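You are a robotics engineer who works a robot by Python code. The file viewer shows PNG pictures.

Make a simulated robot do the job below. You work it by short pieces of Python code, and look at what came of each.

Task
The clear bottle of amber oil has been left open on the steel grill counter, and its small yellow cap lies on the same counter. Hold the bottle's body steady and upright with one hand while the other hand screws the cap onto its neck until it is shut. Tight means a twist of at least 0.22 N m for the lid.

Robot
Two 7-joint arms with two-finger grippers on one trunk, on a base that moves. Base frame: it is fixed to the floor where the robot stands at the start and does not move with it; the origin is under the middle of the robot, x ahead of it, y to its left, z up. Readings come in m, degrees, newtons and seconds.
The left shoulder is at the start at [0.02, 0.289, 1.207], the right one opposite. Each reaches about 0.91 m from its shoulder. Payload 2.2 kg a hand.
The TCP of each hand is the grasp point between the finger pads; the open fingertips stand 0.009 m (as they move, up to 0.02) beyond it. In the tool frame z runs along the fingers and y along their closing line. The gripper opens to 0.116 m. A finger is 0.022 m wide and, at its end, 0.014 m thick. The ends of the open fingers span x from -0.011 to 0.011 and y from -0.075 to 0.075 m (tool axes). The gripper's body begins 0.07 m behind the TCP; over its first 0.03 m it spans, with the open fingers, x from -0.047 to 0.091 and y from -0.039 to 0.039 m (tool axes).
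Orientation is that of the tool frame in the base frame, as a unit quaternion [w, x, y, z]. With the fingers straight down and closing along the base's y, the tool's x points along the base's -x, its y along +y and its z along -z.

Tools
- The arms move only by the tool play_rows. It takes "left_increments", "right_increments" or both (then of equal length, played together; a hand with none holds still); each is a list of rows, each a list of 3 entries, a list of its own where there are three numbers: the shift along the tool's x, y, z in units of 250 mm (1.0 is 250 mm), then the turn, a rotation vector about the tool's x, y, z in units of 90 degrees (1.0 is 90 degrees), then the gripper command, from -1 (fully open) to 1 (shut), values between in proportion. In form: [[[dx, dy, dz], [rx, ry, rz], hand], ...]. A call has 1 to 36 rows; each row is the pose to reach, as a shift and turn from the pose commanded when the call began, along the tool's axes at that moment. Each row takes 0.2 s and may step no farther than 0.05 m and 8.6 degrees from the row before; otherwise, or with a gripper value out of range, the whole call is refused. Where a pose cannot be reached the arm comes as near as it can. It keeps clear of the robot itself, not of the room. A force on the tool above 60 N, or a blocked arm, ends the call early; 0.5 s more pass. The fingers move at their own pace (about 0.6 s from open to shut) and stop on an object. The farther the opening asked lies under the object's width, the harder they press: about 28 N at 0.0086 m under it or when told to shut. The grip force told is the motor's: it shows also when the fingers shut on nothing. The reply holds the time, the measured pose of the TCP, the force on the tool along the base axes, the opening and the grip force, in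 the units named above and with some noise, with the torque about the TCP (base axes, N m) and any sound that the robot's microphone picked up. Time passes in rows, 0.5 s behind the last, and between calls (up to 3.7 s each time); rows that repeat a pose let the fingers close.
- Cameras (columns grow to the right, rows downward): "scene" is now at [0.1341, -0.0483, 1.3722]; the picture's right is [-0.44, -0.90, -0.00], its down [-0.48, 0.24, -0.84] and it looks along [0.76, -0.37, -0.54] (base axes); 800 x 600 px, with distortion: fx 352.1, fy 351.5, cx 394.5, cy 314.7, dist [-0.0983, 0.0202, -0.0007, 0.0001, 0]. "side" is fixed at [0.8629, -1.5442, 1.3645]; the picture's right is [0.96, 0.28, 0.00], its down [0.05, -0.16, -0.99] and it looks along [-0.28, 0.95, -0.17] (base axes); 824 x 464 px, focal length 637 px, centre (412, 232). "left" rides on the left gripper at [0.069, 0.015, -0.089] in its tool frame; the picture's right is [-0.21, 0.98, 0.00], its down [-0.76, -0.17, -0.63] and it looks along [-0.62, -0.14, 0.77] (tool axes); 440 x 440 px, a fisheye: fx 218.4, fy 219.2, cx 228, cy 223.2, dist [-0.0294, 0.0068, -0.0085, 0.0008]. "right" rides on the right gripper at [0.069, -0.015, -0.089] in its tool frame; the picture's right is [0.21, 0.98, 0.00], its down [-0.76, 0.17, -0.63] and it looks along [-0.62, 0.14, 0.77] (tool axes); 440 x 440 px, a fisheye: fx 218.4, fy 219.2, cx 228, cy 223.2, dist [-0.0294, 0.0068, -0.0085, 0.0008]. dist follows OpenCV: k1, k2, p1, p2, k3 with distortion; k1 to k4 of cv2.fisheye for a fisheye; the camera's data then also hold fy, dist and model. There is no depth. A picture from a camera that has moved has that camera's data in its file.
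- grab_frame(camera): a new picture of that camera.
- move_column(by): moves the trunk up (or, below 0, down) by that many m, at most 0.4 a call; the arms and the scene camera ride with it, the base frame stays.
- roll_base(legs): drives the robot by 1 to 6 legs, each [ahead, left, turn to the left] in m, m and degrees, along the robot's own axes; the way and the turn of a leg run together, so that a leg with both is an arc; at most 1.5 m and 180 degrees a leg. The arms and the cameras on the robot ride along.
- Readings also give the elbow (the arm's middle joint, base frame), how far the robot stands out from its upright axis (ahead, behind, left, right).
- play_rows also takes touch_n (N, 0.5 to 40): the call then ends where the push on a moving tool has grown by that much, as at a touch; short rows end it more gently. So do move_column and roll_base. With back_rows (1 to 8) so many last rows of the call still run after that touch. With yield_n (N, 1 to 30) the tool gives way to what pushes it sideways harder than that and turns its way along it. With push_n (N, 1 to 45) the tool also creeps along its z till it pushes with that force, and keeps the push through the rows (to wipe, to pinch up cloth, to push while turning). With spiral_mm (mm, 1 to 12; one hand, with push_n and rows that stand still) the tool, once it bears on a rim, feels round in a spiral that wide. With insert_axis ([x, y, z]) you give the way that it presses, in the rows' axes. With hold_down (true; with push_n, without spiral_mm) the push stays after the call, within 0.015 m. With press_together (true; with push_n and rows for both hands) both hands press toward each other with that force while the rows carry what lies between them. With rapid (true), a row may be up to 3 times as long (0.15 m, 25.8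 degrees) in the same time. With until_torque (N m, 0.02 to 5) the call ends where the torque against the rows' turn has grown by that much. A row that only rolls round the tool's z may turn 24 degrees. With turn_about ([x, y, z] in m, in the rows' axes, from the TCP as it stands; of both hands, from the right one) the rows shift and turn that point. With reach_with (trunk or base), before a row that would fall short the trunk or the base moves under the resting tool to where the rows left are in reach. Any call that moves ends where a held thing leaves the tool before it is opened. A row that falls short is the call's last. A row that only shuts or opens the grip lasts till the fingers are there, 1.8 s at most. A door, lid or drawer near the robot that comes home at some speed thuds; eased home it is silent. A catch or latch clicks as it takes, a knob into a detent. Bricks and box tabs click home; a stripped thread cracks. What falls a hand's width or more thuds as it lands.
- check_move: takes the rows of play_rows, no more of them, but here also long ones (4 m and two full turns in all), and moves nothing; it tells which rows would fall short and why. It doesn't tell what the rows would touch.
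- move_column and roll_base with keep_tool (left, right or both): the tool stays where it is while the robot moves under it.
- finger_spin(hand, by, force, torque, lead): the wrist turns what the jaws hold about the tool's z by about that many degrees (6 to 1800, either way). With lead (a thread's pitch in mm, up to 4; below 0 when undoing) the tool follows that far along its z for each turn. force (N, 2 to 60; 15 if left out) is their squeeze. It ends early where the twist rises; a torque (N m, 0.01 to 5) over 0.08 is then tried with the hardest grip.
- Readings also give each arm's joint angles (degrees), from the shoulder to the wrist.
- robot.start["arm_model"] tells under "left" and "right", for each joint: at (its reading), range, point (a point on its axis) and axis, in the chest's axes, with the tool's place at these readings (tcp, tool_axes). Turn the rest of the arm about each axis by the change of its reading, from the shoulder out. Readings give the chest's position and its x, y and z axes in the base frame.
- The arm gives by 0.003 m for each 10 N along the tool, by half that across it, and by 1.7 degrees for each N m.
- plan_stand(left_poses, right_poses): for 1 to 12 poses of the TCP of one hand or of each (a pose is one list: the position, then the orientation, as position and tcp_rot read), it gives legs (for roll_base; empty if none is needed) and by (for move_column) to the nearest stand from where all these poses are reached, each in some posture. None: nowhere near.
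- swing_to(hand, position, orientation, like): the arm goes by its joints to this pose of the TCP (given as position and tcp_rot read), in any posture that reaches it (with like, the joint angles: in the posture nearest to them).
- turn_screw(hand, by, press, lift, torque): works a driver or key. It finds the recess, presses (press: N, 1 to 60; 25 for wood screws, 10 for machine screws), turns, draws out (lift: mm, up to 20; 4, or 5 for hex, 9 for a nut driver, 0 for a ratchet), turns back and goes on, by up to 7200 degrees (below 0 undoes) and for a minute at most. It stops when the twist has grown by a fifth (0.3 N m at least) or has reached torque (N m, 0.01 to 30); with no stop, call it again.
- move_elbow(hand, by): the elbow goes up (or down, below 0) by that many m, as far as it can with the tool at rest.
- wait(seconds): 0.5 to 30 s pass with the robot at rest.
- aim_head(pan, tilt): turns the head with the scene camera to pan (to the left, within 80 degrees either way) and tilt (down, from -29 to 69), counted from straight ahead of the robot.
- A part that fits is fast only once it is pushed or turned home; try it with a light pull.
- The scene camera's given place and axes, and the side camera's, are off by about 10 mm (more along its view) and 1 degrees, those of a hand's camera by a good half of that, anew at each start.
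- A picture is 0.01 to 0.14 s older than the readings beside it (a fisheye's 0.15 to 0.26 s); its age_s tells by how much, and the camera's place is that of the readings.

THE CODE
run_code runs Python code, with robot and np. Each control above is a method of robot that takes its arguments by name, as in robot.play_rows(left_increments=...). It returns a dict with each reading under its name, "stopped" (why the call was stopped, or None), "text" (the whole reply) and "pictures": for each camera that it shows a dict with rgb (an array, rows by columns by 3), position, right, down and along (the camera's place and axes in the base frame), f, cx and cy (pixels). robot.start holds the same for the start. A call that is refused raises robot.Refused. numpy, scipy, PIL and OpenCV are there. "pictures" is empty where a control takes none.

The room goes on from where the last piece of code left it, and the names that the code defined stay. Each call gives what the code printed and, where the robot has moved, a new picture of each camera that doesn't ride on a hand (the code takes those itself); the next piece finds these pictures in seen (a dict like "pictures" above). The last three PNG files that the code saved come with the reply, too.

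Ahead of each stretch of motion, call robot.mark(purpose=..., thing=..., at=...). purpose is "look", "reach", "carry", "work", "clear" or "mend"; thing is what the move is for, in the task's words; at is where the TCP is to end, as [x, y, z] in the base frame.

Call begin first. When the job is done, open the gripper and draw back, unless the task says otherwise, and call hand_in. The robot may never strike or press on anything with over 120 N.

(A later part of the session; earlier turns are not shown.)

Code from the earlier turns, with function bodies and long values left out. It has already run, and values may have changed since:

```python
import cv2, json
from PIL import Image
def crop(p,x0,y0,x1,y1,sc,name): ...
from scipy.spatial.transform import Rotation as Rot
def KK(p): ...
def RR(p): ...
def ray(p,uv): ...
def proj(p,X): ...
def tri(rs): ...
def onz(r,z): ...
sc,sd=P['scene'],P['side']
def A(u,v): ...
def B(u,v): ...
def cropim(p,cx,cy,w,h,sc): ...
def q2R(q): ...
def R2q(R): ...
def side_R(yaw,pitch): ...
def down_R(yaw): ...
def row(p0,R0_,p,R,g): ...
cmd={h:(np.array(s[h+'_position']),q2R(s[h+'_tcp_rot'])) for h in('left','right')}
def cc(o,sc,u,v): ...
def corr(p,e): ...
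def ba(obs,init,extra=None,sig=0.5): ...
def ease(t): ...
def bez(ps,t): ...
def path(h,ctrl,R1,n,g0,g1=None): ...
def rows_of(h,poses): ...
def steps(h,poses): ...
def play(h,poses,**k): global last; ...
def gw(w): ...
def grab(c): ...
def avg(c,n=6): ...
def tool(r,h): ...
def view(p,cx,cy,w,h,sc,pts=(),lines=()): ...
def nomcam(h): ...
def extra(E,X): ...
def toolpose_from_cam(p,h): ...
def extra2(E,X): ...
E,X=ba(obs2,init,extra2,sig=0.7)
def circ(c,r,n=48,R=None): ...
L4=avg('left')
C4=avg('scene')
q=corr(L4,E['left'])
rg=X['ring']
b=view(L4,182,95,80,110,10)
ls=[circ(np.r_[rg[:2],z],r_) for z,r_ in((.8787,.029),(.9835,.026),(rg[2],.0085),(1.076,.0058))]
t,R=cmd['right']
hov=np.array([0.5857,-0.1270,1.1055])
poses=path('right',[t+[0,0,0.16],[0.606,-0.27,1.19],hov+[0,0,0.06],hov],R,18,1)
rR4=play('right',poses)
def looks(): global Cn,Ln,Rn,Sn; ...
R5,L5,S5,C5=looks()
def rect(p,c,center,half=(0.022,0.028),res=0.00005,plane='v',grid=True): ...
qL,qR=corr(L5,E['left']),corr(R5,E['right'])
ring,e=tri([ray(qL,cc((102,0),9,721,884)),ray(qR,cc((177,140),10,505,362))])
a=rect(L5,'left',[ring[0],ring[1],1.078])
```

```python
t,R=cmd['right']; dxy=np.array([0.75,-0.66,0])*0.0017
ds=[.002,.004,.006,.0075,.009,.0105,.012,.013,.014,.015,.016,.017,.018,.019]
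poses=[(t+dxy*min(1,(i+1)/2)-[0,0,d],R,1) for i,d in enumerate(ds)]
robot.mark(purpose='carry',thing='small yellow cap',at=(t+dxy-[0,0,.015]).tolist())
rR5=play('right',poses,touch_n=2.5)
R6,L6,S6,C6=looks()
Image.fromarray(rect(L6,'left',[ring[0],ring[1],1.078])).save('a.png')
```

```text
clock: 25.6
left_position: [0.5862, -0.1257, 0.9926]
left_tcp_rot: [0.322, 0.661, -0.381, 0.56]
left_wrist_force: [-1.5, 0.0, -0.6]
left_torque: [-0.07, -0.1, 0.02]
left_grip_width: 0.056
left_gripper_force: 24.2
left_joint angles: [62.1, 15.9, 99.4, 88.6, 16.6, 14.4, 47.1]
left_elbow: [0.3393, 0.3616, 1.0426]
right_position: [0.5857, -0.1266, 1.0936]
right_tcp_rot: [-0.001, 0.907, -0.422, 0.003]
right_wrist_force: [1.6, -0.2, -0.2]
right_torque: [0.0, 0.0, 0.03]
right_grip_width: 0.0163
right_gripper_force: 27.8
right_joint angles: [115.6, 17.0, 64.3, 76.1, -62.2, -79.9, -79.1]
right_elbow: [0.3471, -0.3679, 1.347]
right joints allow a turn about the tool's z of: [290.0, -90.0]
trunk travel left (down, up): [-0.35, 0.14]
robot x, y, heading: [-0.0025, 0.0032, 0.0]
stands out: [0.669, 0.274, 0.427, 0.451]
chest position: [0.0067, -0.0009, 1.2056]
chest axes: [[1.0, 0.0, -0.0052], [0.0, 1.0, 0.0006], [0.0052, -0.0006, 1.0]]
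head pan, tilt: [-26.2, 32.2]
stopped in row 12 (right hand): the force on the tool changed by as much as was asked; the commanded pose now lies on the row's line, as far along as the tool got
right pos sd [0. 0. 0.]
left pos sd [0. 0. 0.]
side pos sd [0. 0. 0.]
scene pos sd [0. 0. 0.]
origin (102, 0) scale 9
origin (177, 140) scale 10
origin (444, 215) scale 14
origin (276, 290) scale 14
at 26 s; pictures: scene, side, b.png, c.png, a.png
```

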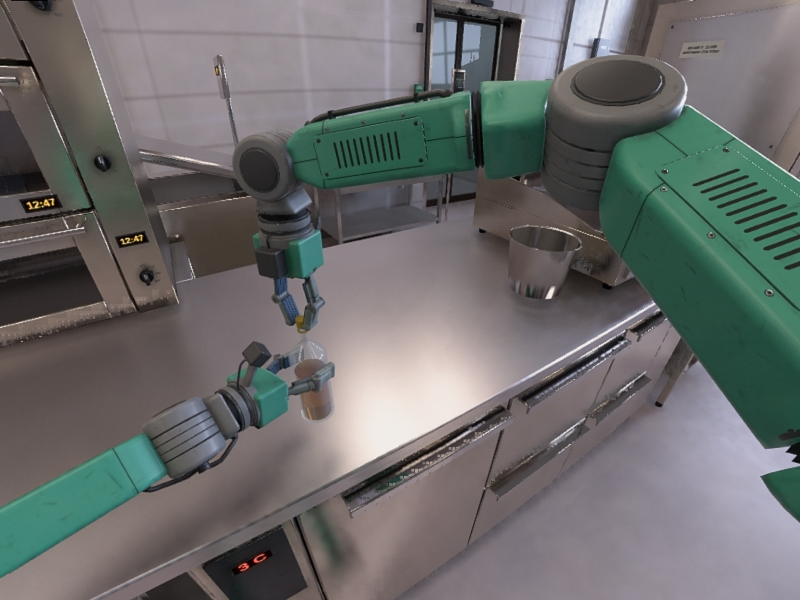

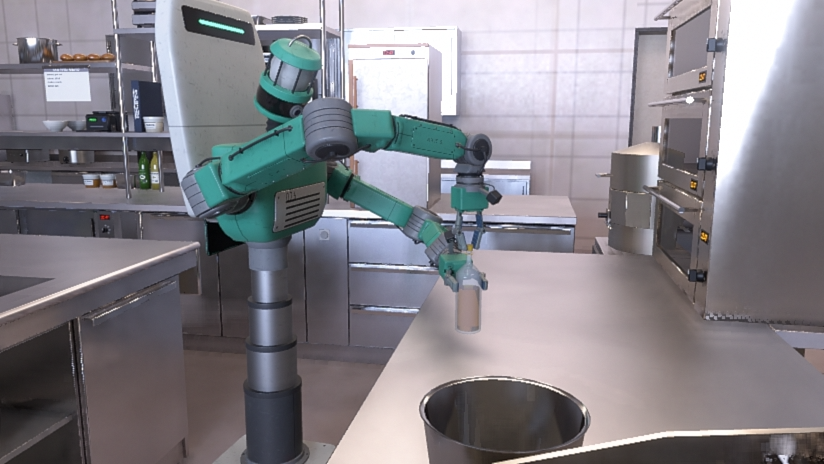

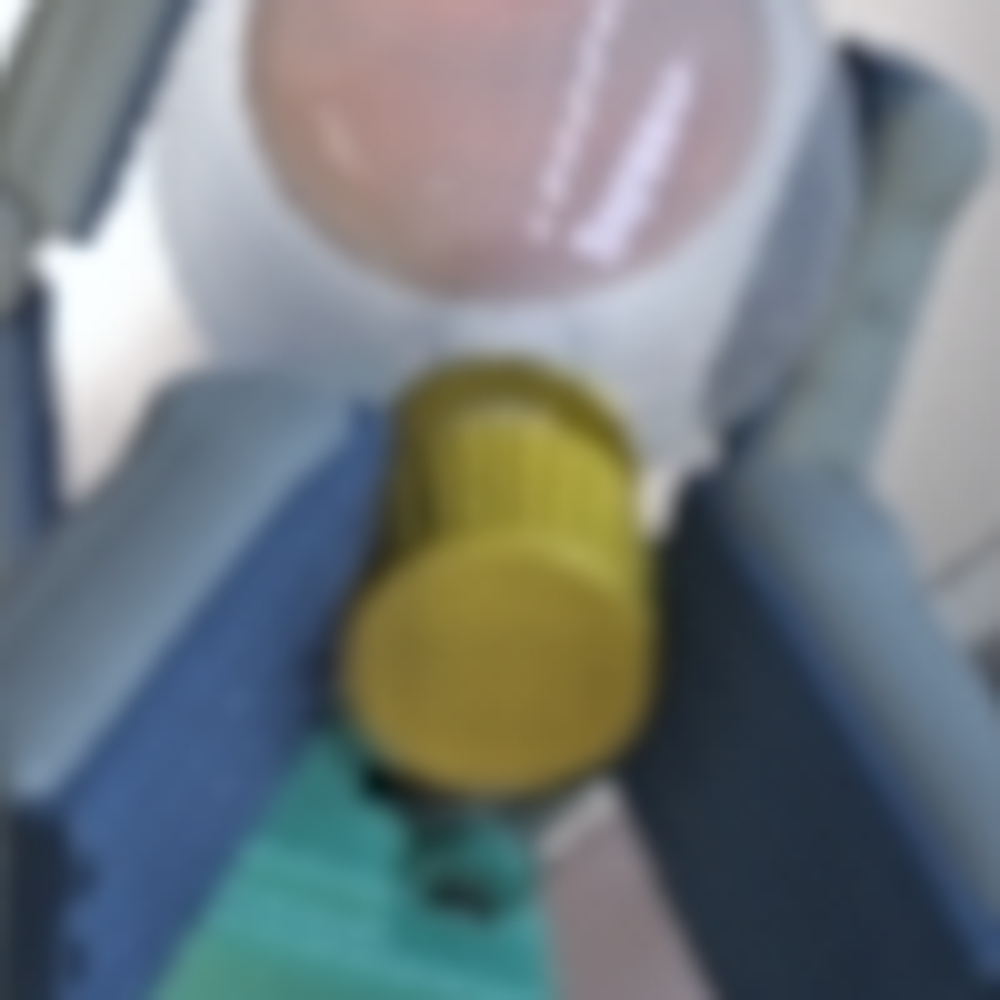

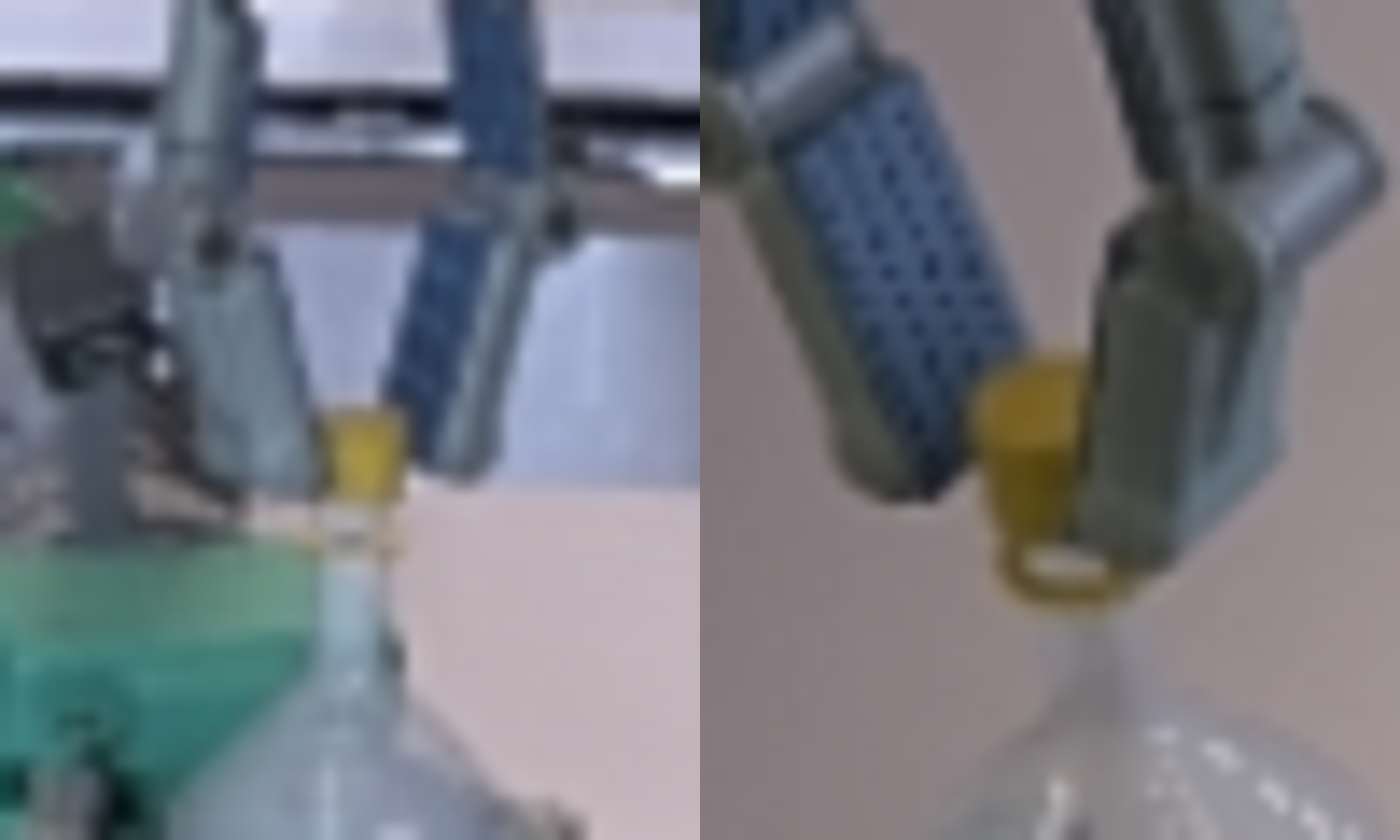

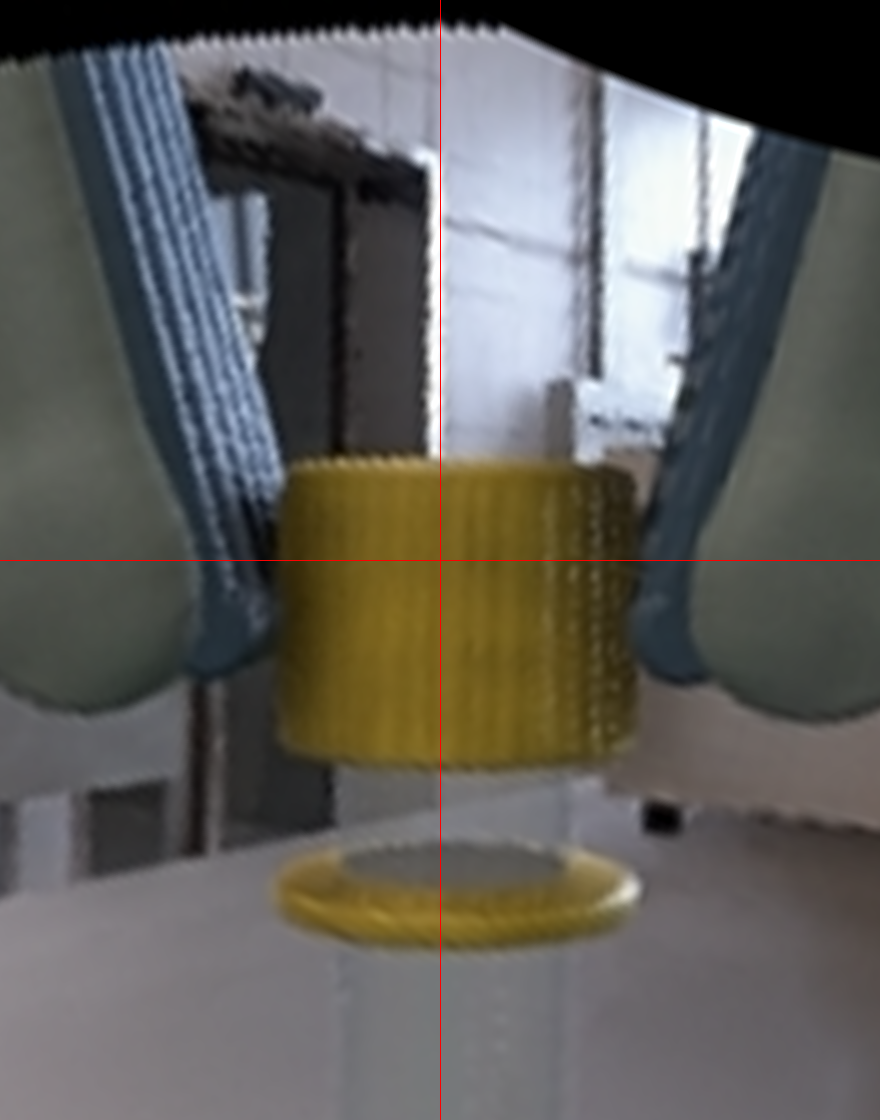

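```python
robot.mark(purpose='work',thing='small yellow cap',at=[0.586,-0.1266,1.091])
angs=[4,12]+list(range(22,233,10))+[240,244]
rR6=robot.play_rows(right_increments=[[[0,0,0],[0,0,a/90],1] for a in angs],push_n=3,until_torque=0.28)
print(rR6['text'])
R7,L7,S7,C7=looks()
Image.fromarray(rect(L7,'left',[ring[0],ring[1],1.078])).save('a.png')
```

```text
clock: 31.1
left_position: [0.5862, -0.1263, 0.9925]
left_tcp_rot: [0.323, 0.662, -0.381, 0.559]
left_wrist_force: [-0.5, 1.8, -0.2]
left_torque: [-0.09, 0.02, -0.05]
left_grip_width: 0.056
left_gripper_force: 25.3
left_joint angles: [62.2, 15.9, 99.3, 88.5, 16.8, 14.2, 47.2]
left_elbow: [0.3393, 0.3616, 1.0426]
right_position: [0.5861, -0.1259, 1.0909]
right_tcp_rot: [0.002, 0.839, 0.544, 0.003]
right_wrist_force: [0.7, -1.6, 2.2]
right_torque: [0.01, -0.12, 0.06]
right_grip_width: 0.0163
right_gripper_force: 28.3
right_joint angles: [136.7, -10.0, 13.4, 76.4, -2.8, -58.8, 132.0]
right_elbow: [0.2858, -0.2172, 1.4443]
right joints allow a turn about the tool's z of: [40.0, -340.0]
trunk travel left (down, up): [-0.35, 0.14]
robot x, y, heading: [-0.0025, 0.0032, 0.0]
stands out: [0.637, 0.274, 0.428, 0.355]
chest position: [0.0058, 0.0002, 1.2054]
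chest axes: [[1.0, 0.0, -0.0048], [0.0, 1.0, -0.0001], [0.0048, 0.0001, 1.0]]
head pan, tilt: [-26.2, 32.2]
right pos sd [0. 0. 0.]
left pos sd [0. 0. 0.]
side pos sd [0. 0. 0.]
scene pos sd [0. 0. 0.]
origin (102, 0) scale 9
origin (177, 140) scale 10
origin (444, 215) scale 14
origin (276, 290) scale 14
at 31 s; pictures: scene, side, b.png, c.png, a.png
```

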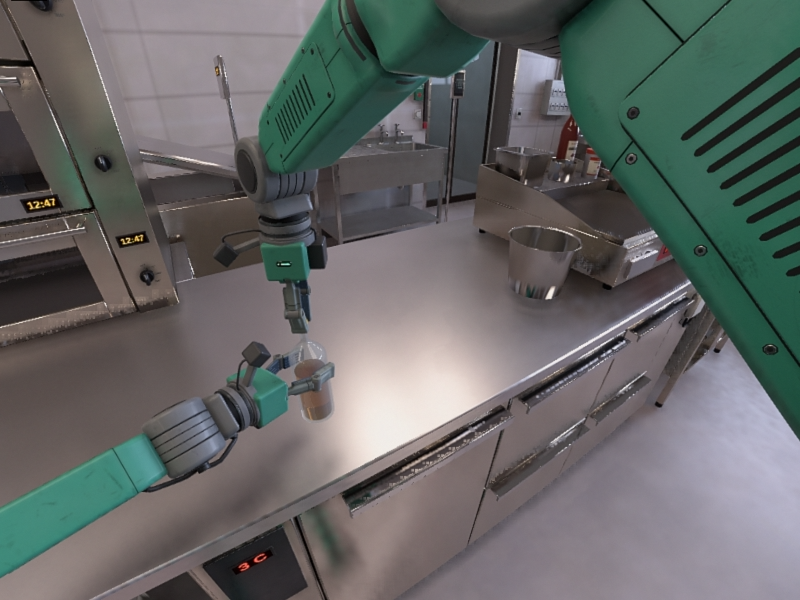

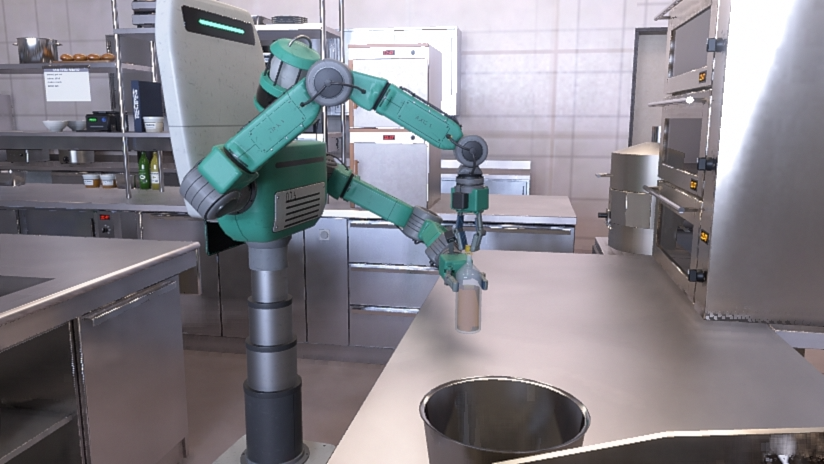

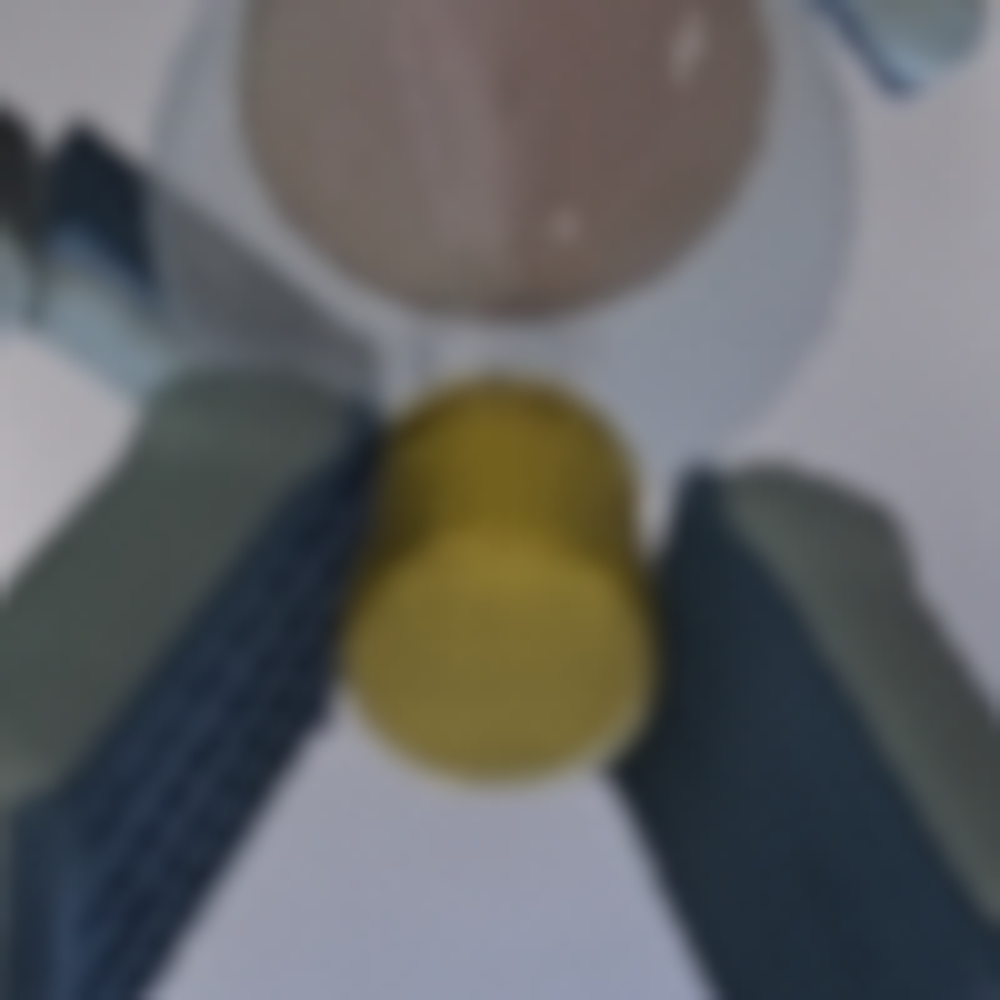

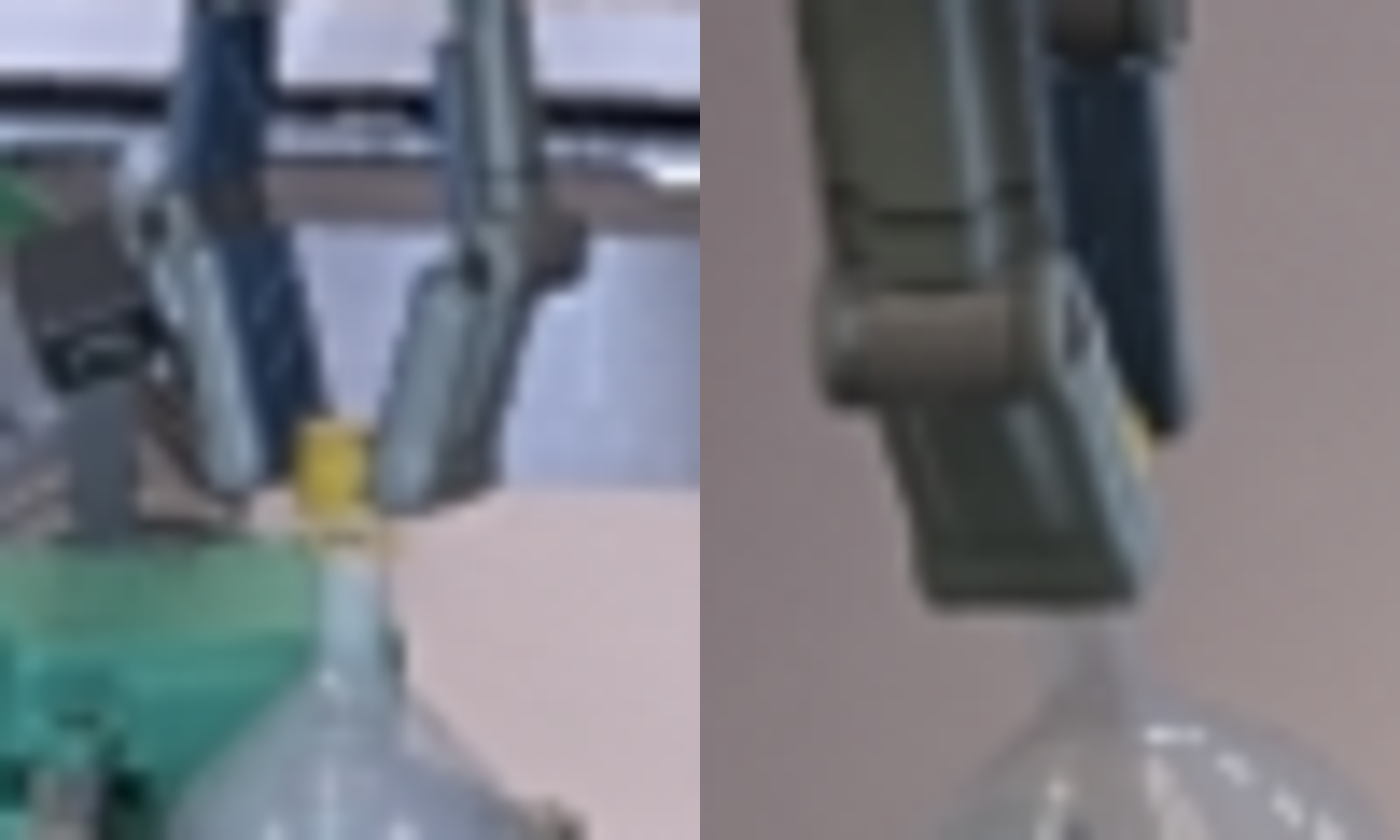

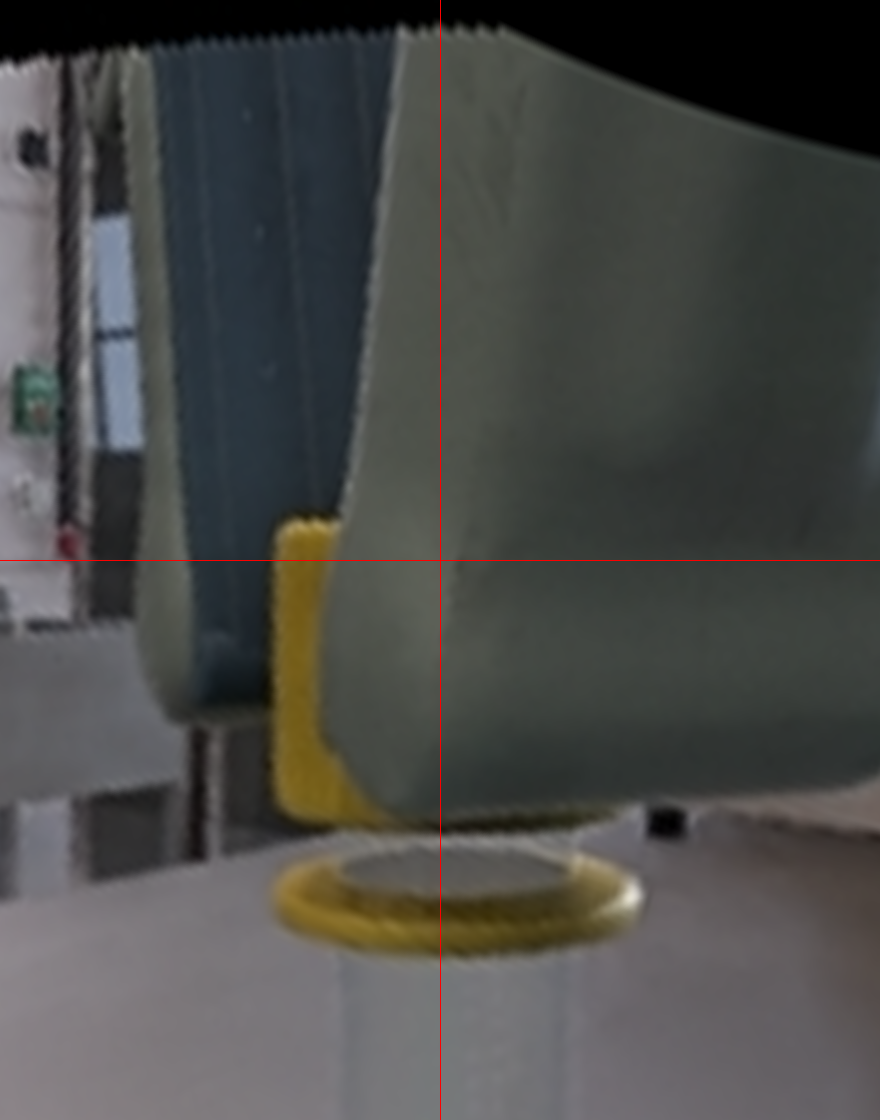

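```python
robot.mark(purpose='work',thing='small yellow cap',at=[0.586,-0.126,1.0905])
angs=[3,7,11,15,19,23,27,31,34,36]
rR7=robot.play_rows(right_increments=[[[0,0,0],[0,0,a/90],1] for a in angs],push_n=3,until_torque=0.26)
print(rR7['text'])
L8=avg('left')
Image.fromarray(rect(L8,'left',[ring[0],ring[1],1.078])).save('a.png')
```

```text
clock: 34.4
left_position: [0.5861, -0.1265, 0.9925]
left_tcp_rot: [0.325, 0.661, -0.383, 0.557]
left_wrist_force: [-0.5, 0.6, -0.1]
left_torque: [0.0, 0.02, -0.25]
left_grip_width: 0.056
left_gripper_force: 24.9
left_joint angles: [62.7, 16.0, 98.7, 88.4, 17.3, 13.9, 47.2]
left_elbow: [0.343, 0.3601, 1.0445]
right_position: [0.5865, -0.1257, 1.0905]
right_tcp_rot: [0.003, 0.965, 0.261, 0.0]
right_wrist_force: [1.2, 0.8, 1.7]
right_torque: [-0.01, 0.0, 0.24]
right_grip_width: 0.0163
right_gripper_force: 27.8
right_joint angles: [137.3, -16.0, 5.4, 75.7, 8.8, -60.0, 160.1]
right_elbow: [0.2808, -0.1842, 1.4416]
right joints allow a turn about the tool's z of: [0.0, -360.0]
trunk travel left (down, up): [-0.35, 0.14]
robot x, y, heading: [-0.0025, 0.0032, 0.0]
stands out: [0.665, 0.274, 0.428, 0.359]
chest position: [0.0058, 0.0004, 1.2054]
chest axes: [[1.0, 0.0, -0.0048], [0.0, 1.0, -0.0003], [0.0048, 0.0003, 1.0]]
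head pan, tilt: [-26.2, 32.2]
left pos sd [0. 0. 0.]
at 34 s; pictures: scene, side, a.png
```

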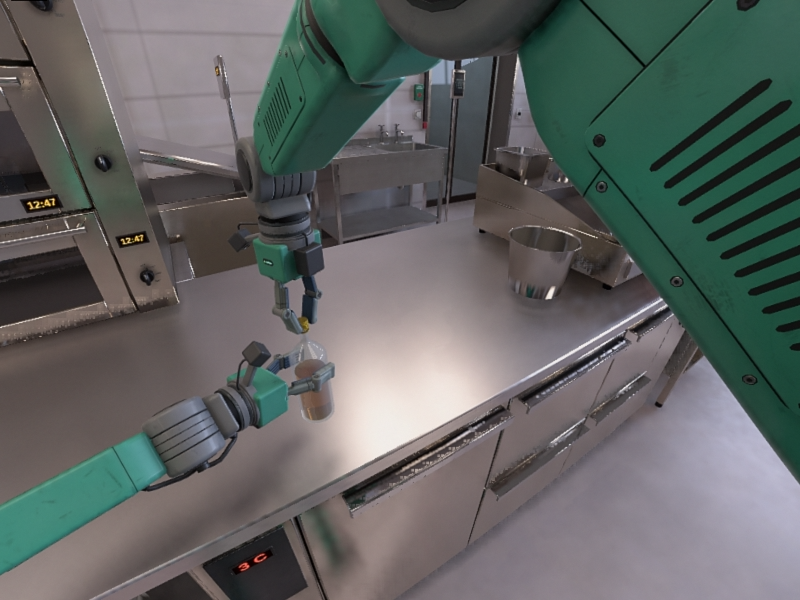

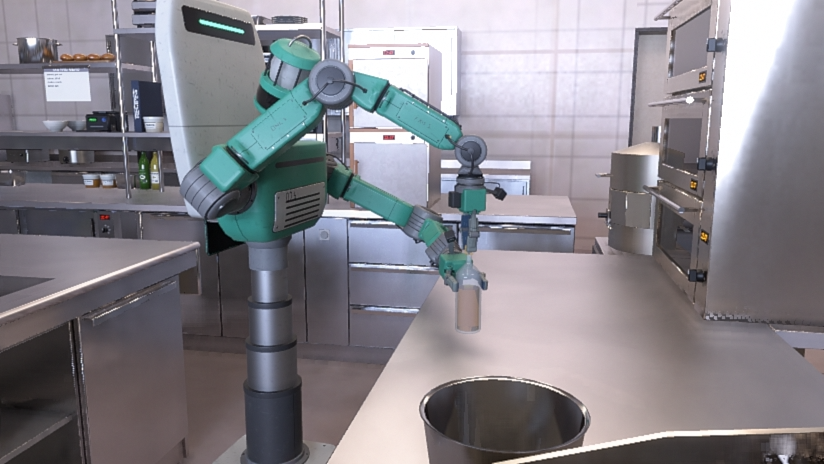

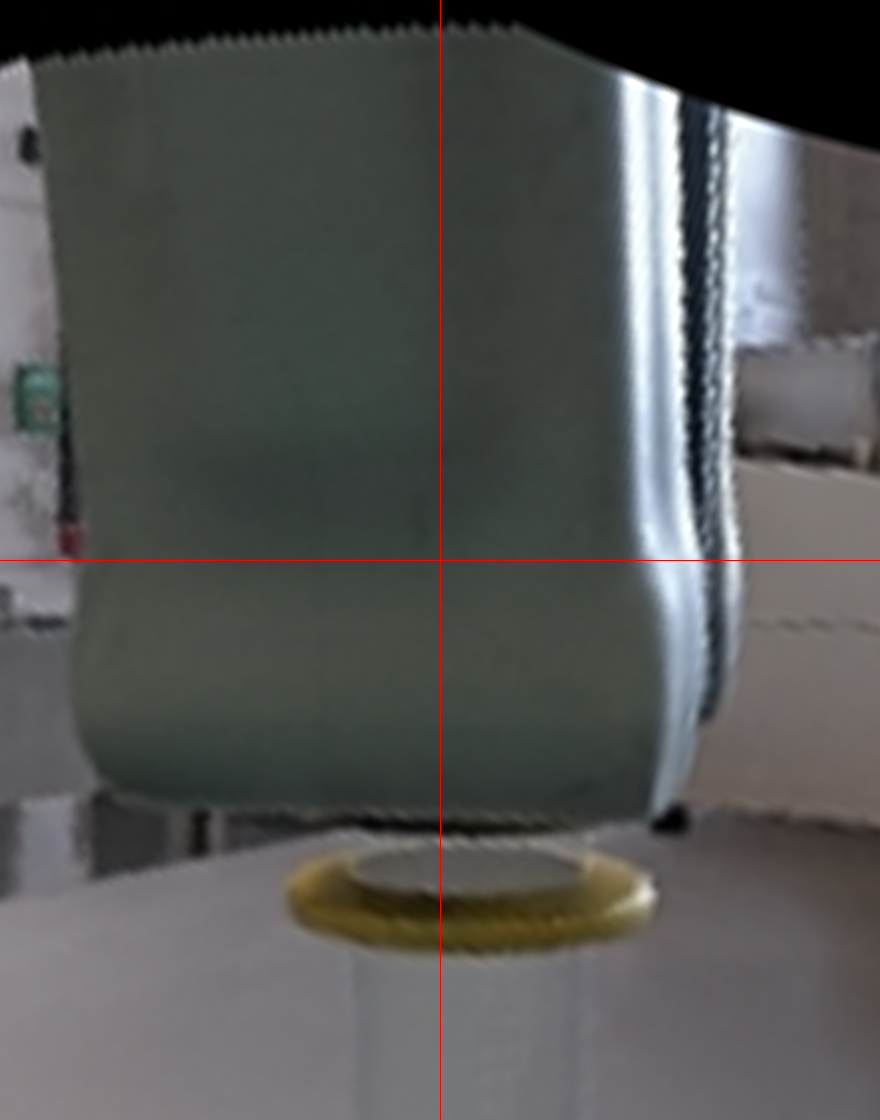

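```python
print(robot.check_move(right_increments=[[[0,0,0],[0,0,a/90],1] for a in (2,4,6,8,10,12,14)])['text'])
R8=avg('right')
Image.fromarray(np.hstack([view(p,227,195,60,60,10) for p in(R6,R7,R8)])).save('a.png')
```

```text
every row is in reach
right pos sd [0. 0. 0.]
origin (197, 165) scale 10
origin (197, 165) scale 10
origin (197, 165) scale 10
at 34 s; pictures: scene, side, a.png
```

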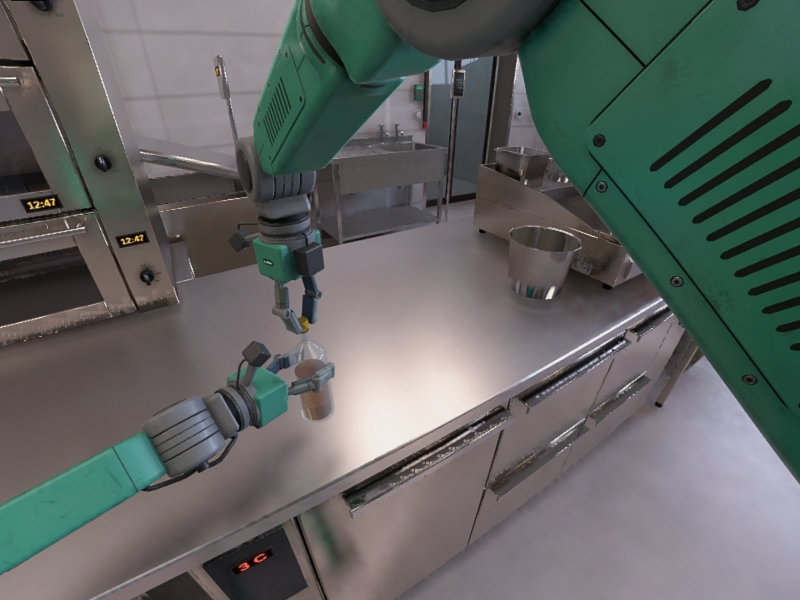

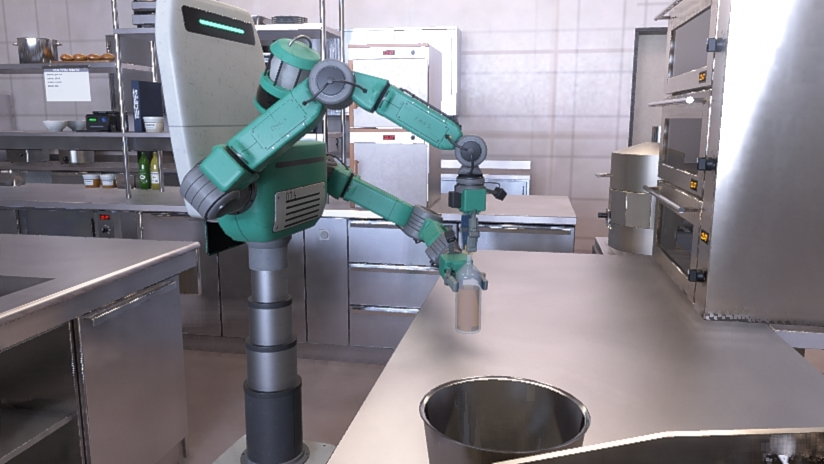

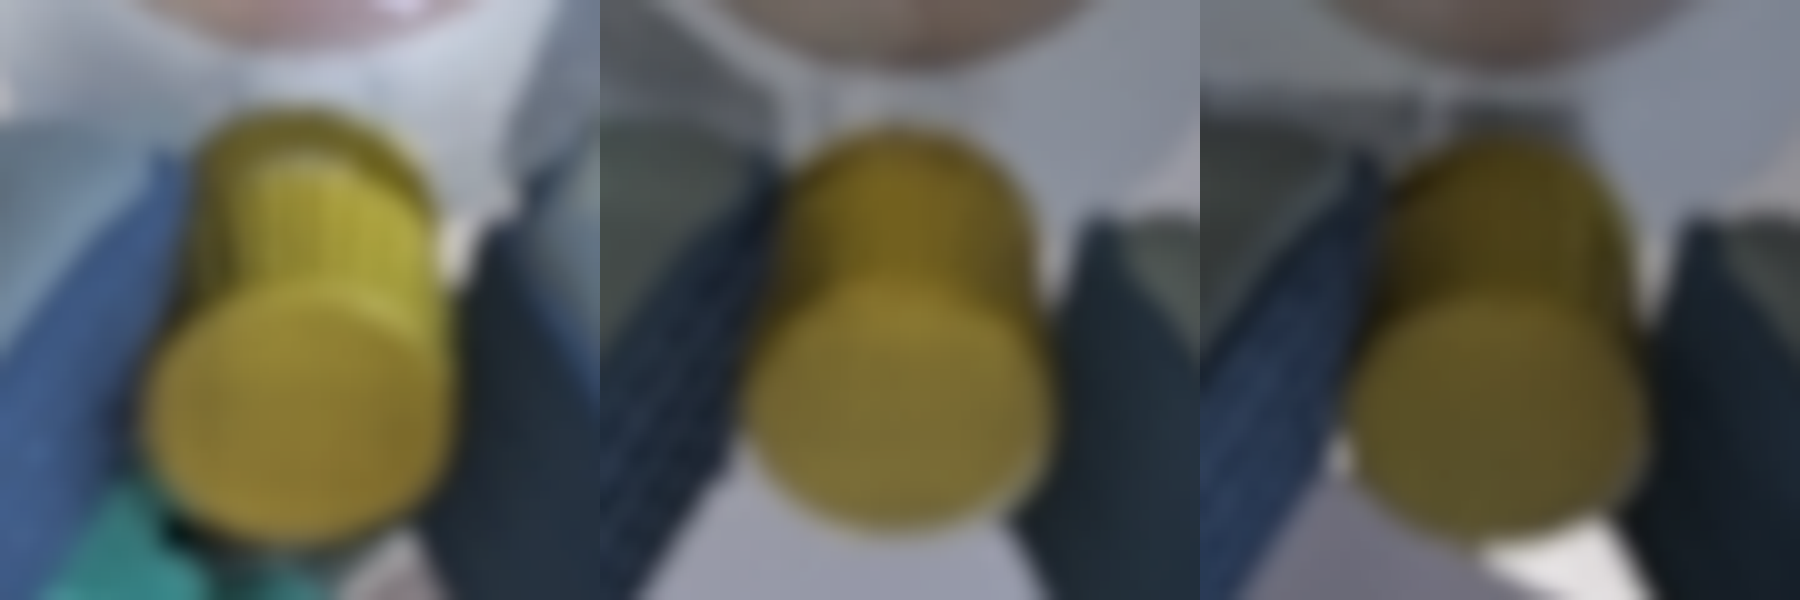

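```python
robot.mark(purpose='work',thing='small yellow cap',at=[0.5865,-0.1257,1.0905])
angs=[1.5,3,4.5,6,7,8]
rR8=robot.play_rows(right_increments=[[[0,0,0],[0,0,a/90],1] for a in angs],until_torque=0.09)
print(rR8['text'])
```

```text
clock: 36.5
left_position: [0.5861, -0.1263, 0.9925]
left_tcp_rot: [0.324, 0.661, -0.383, 0.558]
left_wrist_force: [-1.1, 0.2, -0.3]
left_torque: [-0.07, -0.03, -0.26]
left_grip_width: 0.056
left_gripper_force: 24.7
left_joint angles: [62.7, 16.0, 98.7, 88.3, 17.4, 13.7, 47.2]
left_elbow: [0.343, 0.3601, 1.0445]
right_position: [0.5864, -0.1255, 1.0904]
right_tcp_rot: [0.001, 0.981, 0.196, 0.0]
right_wrist_force: [2.3, -1.3, 2.5]
right_torque: [0.02, 0.0, 0.32]
right_grip_width: 0.0163
right_gripper_force: 27.3
right_joint angles: [137.4, -17.2, 3.7, 75.7, 11.3, -60.2, 166.2]
right_elbow: [0.2769, -0.1768, 1.4407]
right joints allow a turn about the tool's z of: [0.0, -360.0]
trunk travel left (down, up): [-0.35, 0.14]
robot x, y, heading: [-0.0025, 0.0032, 0.0]
stands out: [0.672, 0.274, 0.429, 0.36]
chest position: [0.0058, 0.0004, 1.2054]
chest axes: [[1.0, 0.0, -0.0048], [0.0, 1.0, -0.0003], [0.0048, 0.0003, 1.0]]
head pan, tilt: [-26.2, 32.2]
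at 37 s; pictures: scene, side
```

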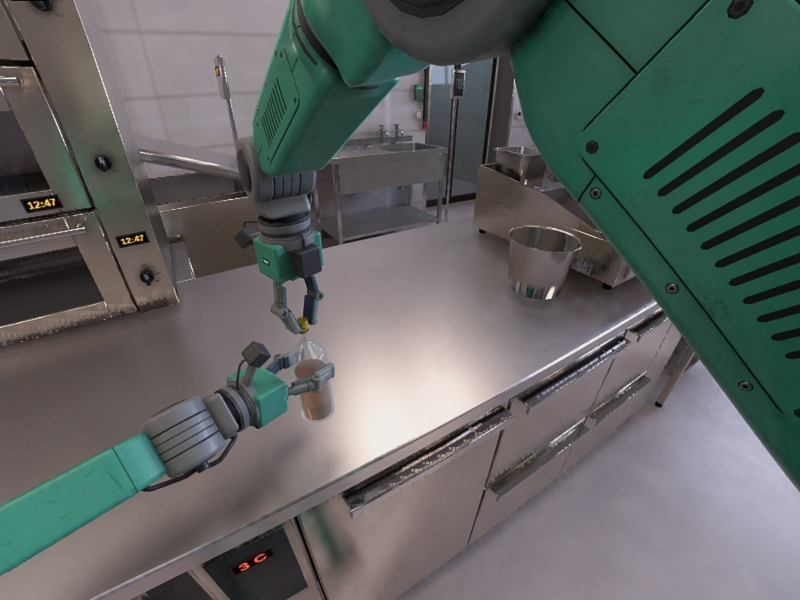

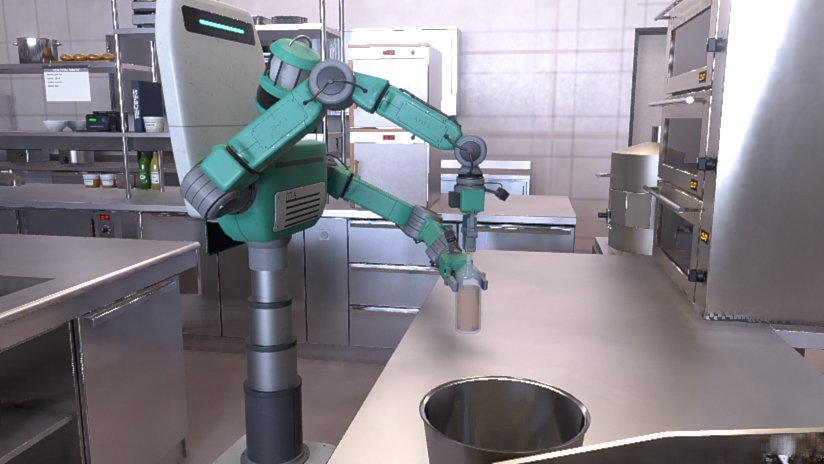

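```python
cmd['right']=tool(rR8,'right'); t,R=cmd['right']
end=np.array([0.53,-0.30,1.20]); Rend=R*Rot.from_rotvec([0,0,-np.radians(60)])
mv=path('right',[t+[0,0,0.08],t+[-0.01,-0.04,0.11],end],Rend,14,0)
gs=[gw(.034)]*4+list(np.linspace(gw(.034),-1,10))
poses=[(t,R,gw(.030))]+[(p,R_,g) for (p,R_,_),g in zip(mv,gs)]
print(steps('right',poses)); chk=robot.check_move(right_increments=rows_of('right',poses))['text']; print(chk)
assert 'every row' in chk
robot.mark(purpose='clear',thing='small yellow cap',at=end.tolist())
rR9=play('right',poses)
L9=avg('left')
Image.fromarray(np.hstack([rect(L6,'left',[ring[0],ring[1],1.072],half=(.018,.022),grid=False),rect(L9,'left',[ring[0],ring[1],1.072],half=(.018,.022),grid=False)])).save('a.png')
```

```text
(np.float64(0.027326527274953247), np.float64(6.384839650145767))
every row is in reach
clock: 40.4
left_position: [0.5873, -0.1254, 0.9935]
left_tcp_rot: [0.321, 0.664, -0.382, 0.557]
left_wrist_force: [0.2, -0.4, 0.7]
left_torque: [0.0, 0.04, -0.01]
left_grip_width: 0.056
left_gripper_force: 24.6
left_joint angles: [62.4, 15.9, 99.1, 88.4, 17.0, 14.4, 47.2]
left_elbow: [0.3383, 0.3569, 1.0462]
right_position: [0.5269, -0.3012, 1.1996]
right_tcp_rot: [0.001, 0.755, 0.655, 0.0]
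right_wrist_force: [0.8, -0.1, 0.0]
right_torque: [-0.01, -0.02, -0.02]
right_grip_width: 0.1144
right_gripper_force: 0.0
right_joint angles: [154.4, 9.0, 8.1, 89.7, -12.9, -65.9, 106.9]
right_elbow: [0.206, -0.3404, 1.5161]
right joints allow a turn about the tool's z of: [90.0, -310.0]
trunk travel left (down, up): [-0.35, 0.14]
robot x, y, heading: [-0.0025, 0.0032, 0.0]
stands out: [0.632, 0.274, 0.427, 0.404]
chest position: [0.0051, -0.002, 1.2053]
chest axes: [[1.0, 0.0, -0.0045], [0.0, 1.0, 0.0011], [0.0045, -0.0011, 1.0]]
head pan, tilt: [-26.2, 32.2]
left pos sd [0. 0. 0.]
at 40 s; pictures: scene, side, a.png
```

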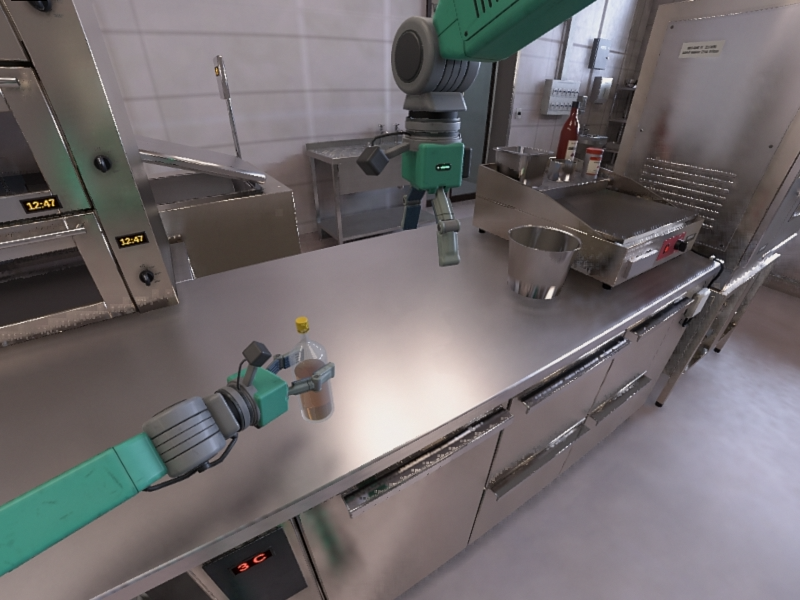

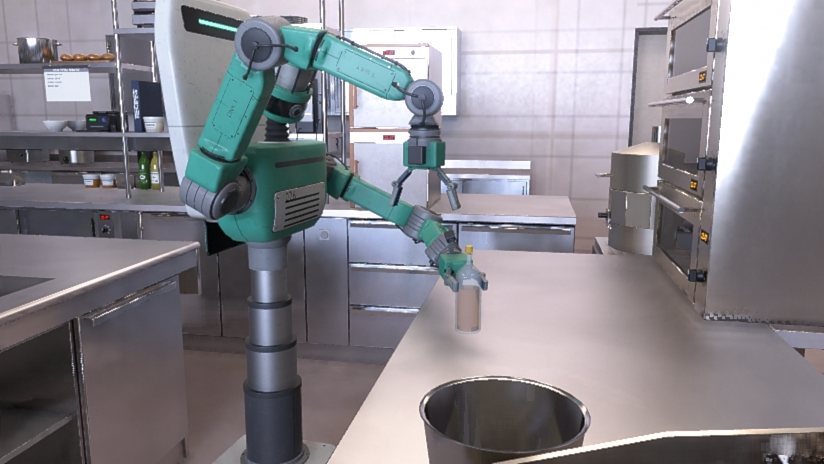

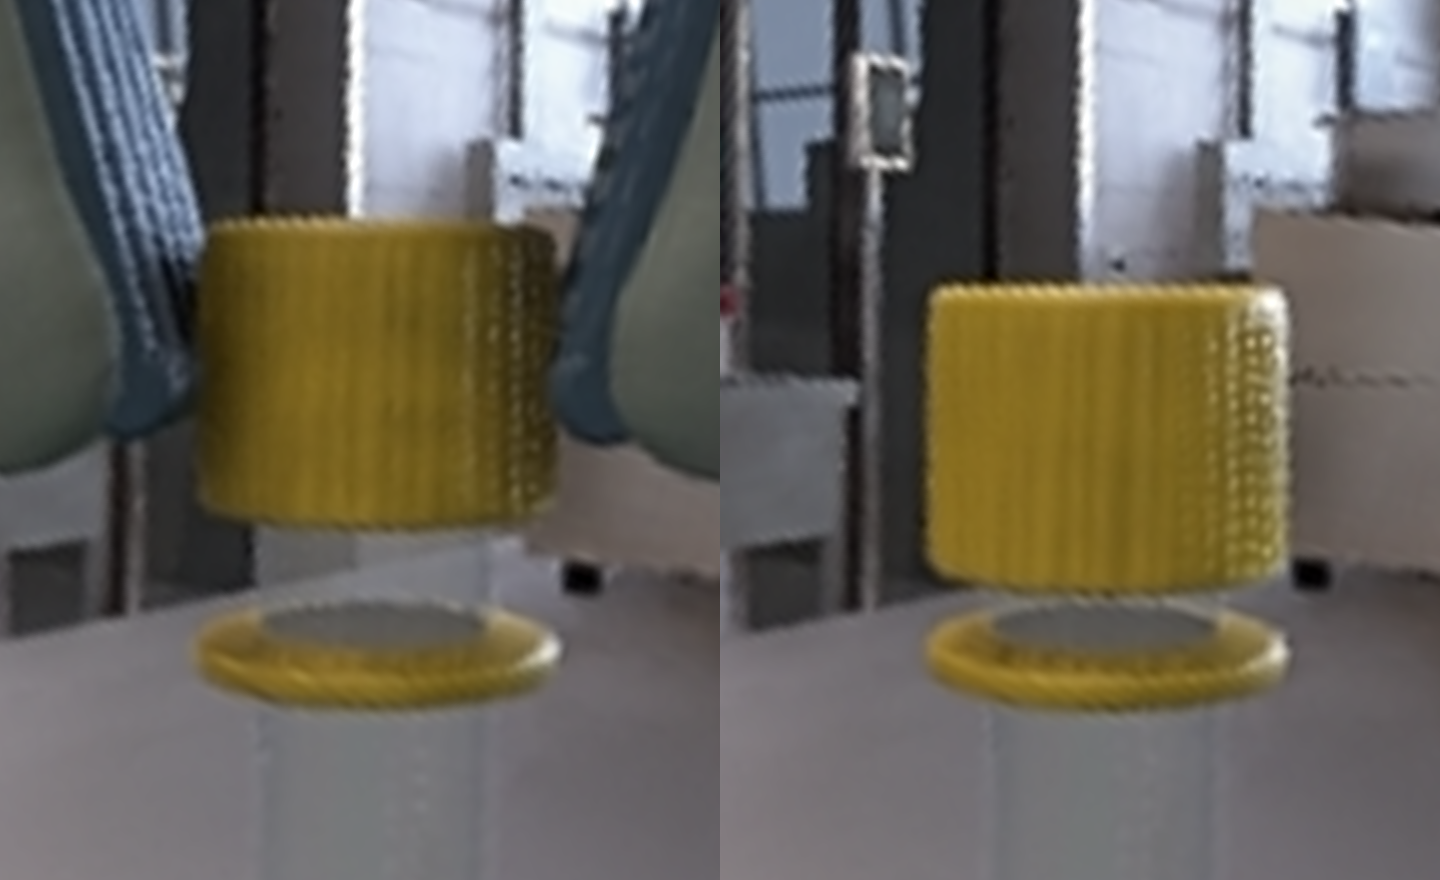

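```python
t,R=cmd['left']; z=R.apply([0,0,1]); end=t-0.16*z+[0,0,0.04]
poses=[(t,R,gw(.066)),(t,R,gw(.09))]+path('left',[t-0.10*z,end],R,10,-1)
chk=robot.check_move(left_increments=rows_of('left',poses))['text']; print(chk); assert 'every row' in chk
robot.mark(purpose='clear',thing='clear bottle of amber oil',at=end.tolist())
rE=play('left',poses)
LE=avg('left'); SE=avg('side')
Image.fromarray(np.hstack([view(sd,469,290,60,110,7),view(SE,469,290,60,110,7),view(LE,220,160,110,154,5)])).save('a.png')
```

```text
every row is in reach
clock: 44.9
left_position: [0.5084, 0.0107, 1.0597]
left_tcp_rot: [0.32, 0.665, -0.382, 0.557]
left_wrist_force: [-0.2, 0.3, -0.1]
left_torque: [-0.01, 0.0, 0.01]
left_grip_width: 0.1146
left_gripper_force: 0.0
left_joint angles: [65.0, 41.2, 100.7, 119.2, 21.3, 20.7, 50.1]
left_elbow: [0.2923, 0.5041, 1.0889]
right_position: [0.5273, -0.2994, 1.1988]
right_tcp_rot: [0.002, 0.756, 0.655, 0.0]
right_wrist_force: [-0.3, 0.6, 0.8]
right_torque: [0.0, -0.03, -0.01]
right_grip_width: 0.1144
right_gripper_force: 0.0
right_joint angles: [154.2, 9.0, 8.2, 89.5, -12.9, -66.0, 107.0]
right_elbow: [0.206, -0.3394, 1.5161]
left joints allow a turn about the tool's z of: [360.0, -180.0]
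trunk travel left (down, up): [-0.35, 0.14]
robot x, y, heading: [-0.0025, 0.0032, 0.0]
stands out: [0.603, 0.274, 0.577, 0.401]
chest position: [0.0055, -0.0011, 1.2062]
chest axes: [[1.0, 0.0, -0.0041], [0.0, 1.0, -0.0001], [0.0041, 0.0001, 1.0]]
head pan, tilt: [-26.2, 32.2]
left pos sd [0. 0. 0.]
side pos sd [0. 0. 0.]
origin (439, 235) scale 7
origin (439, 235) scale 7
origin (165, 83) scale 5
at 45 s; pictures: scene, side, a.png
```

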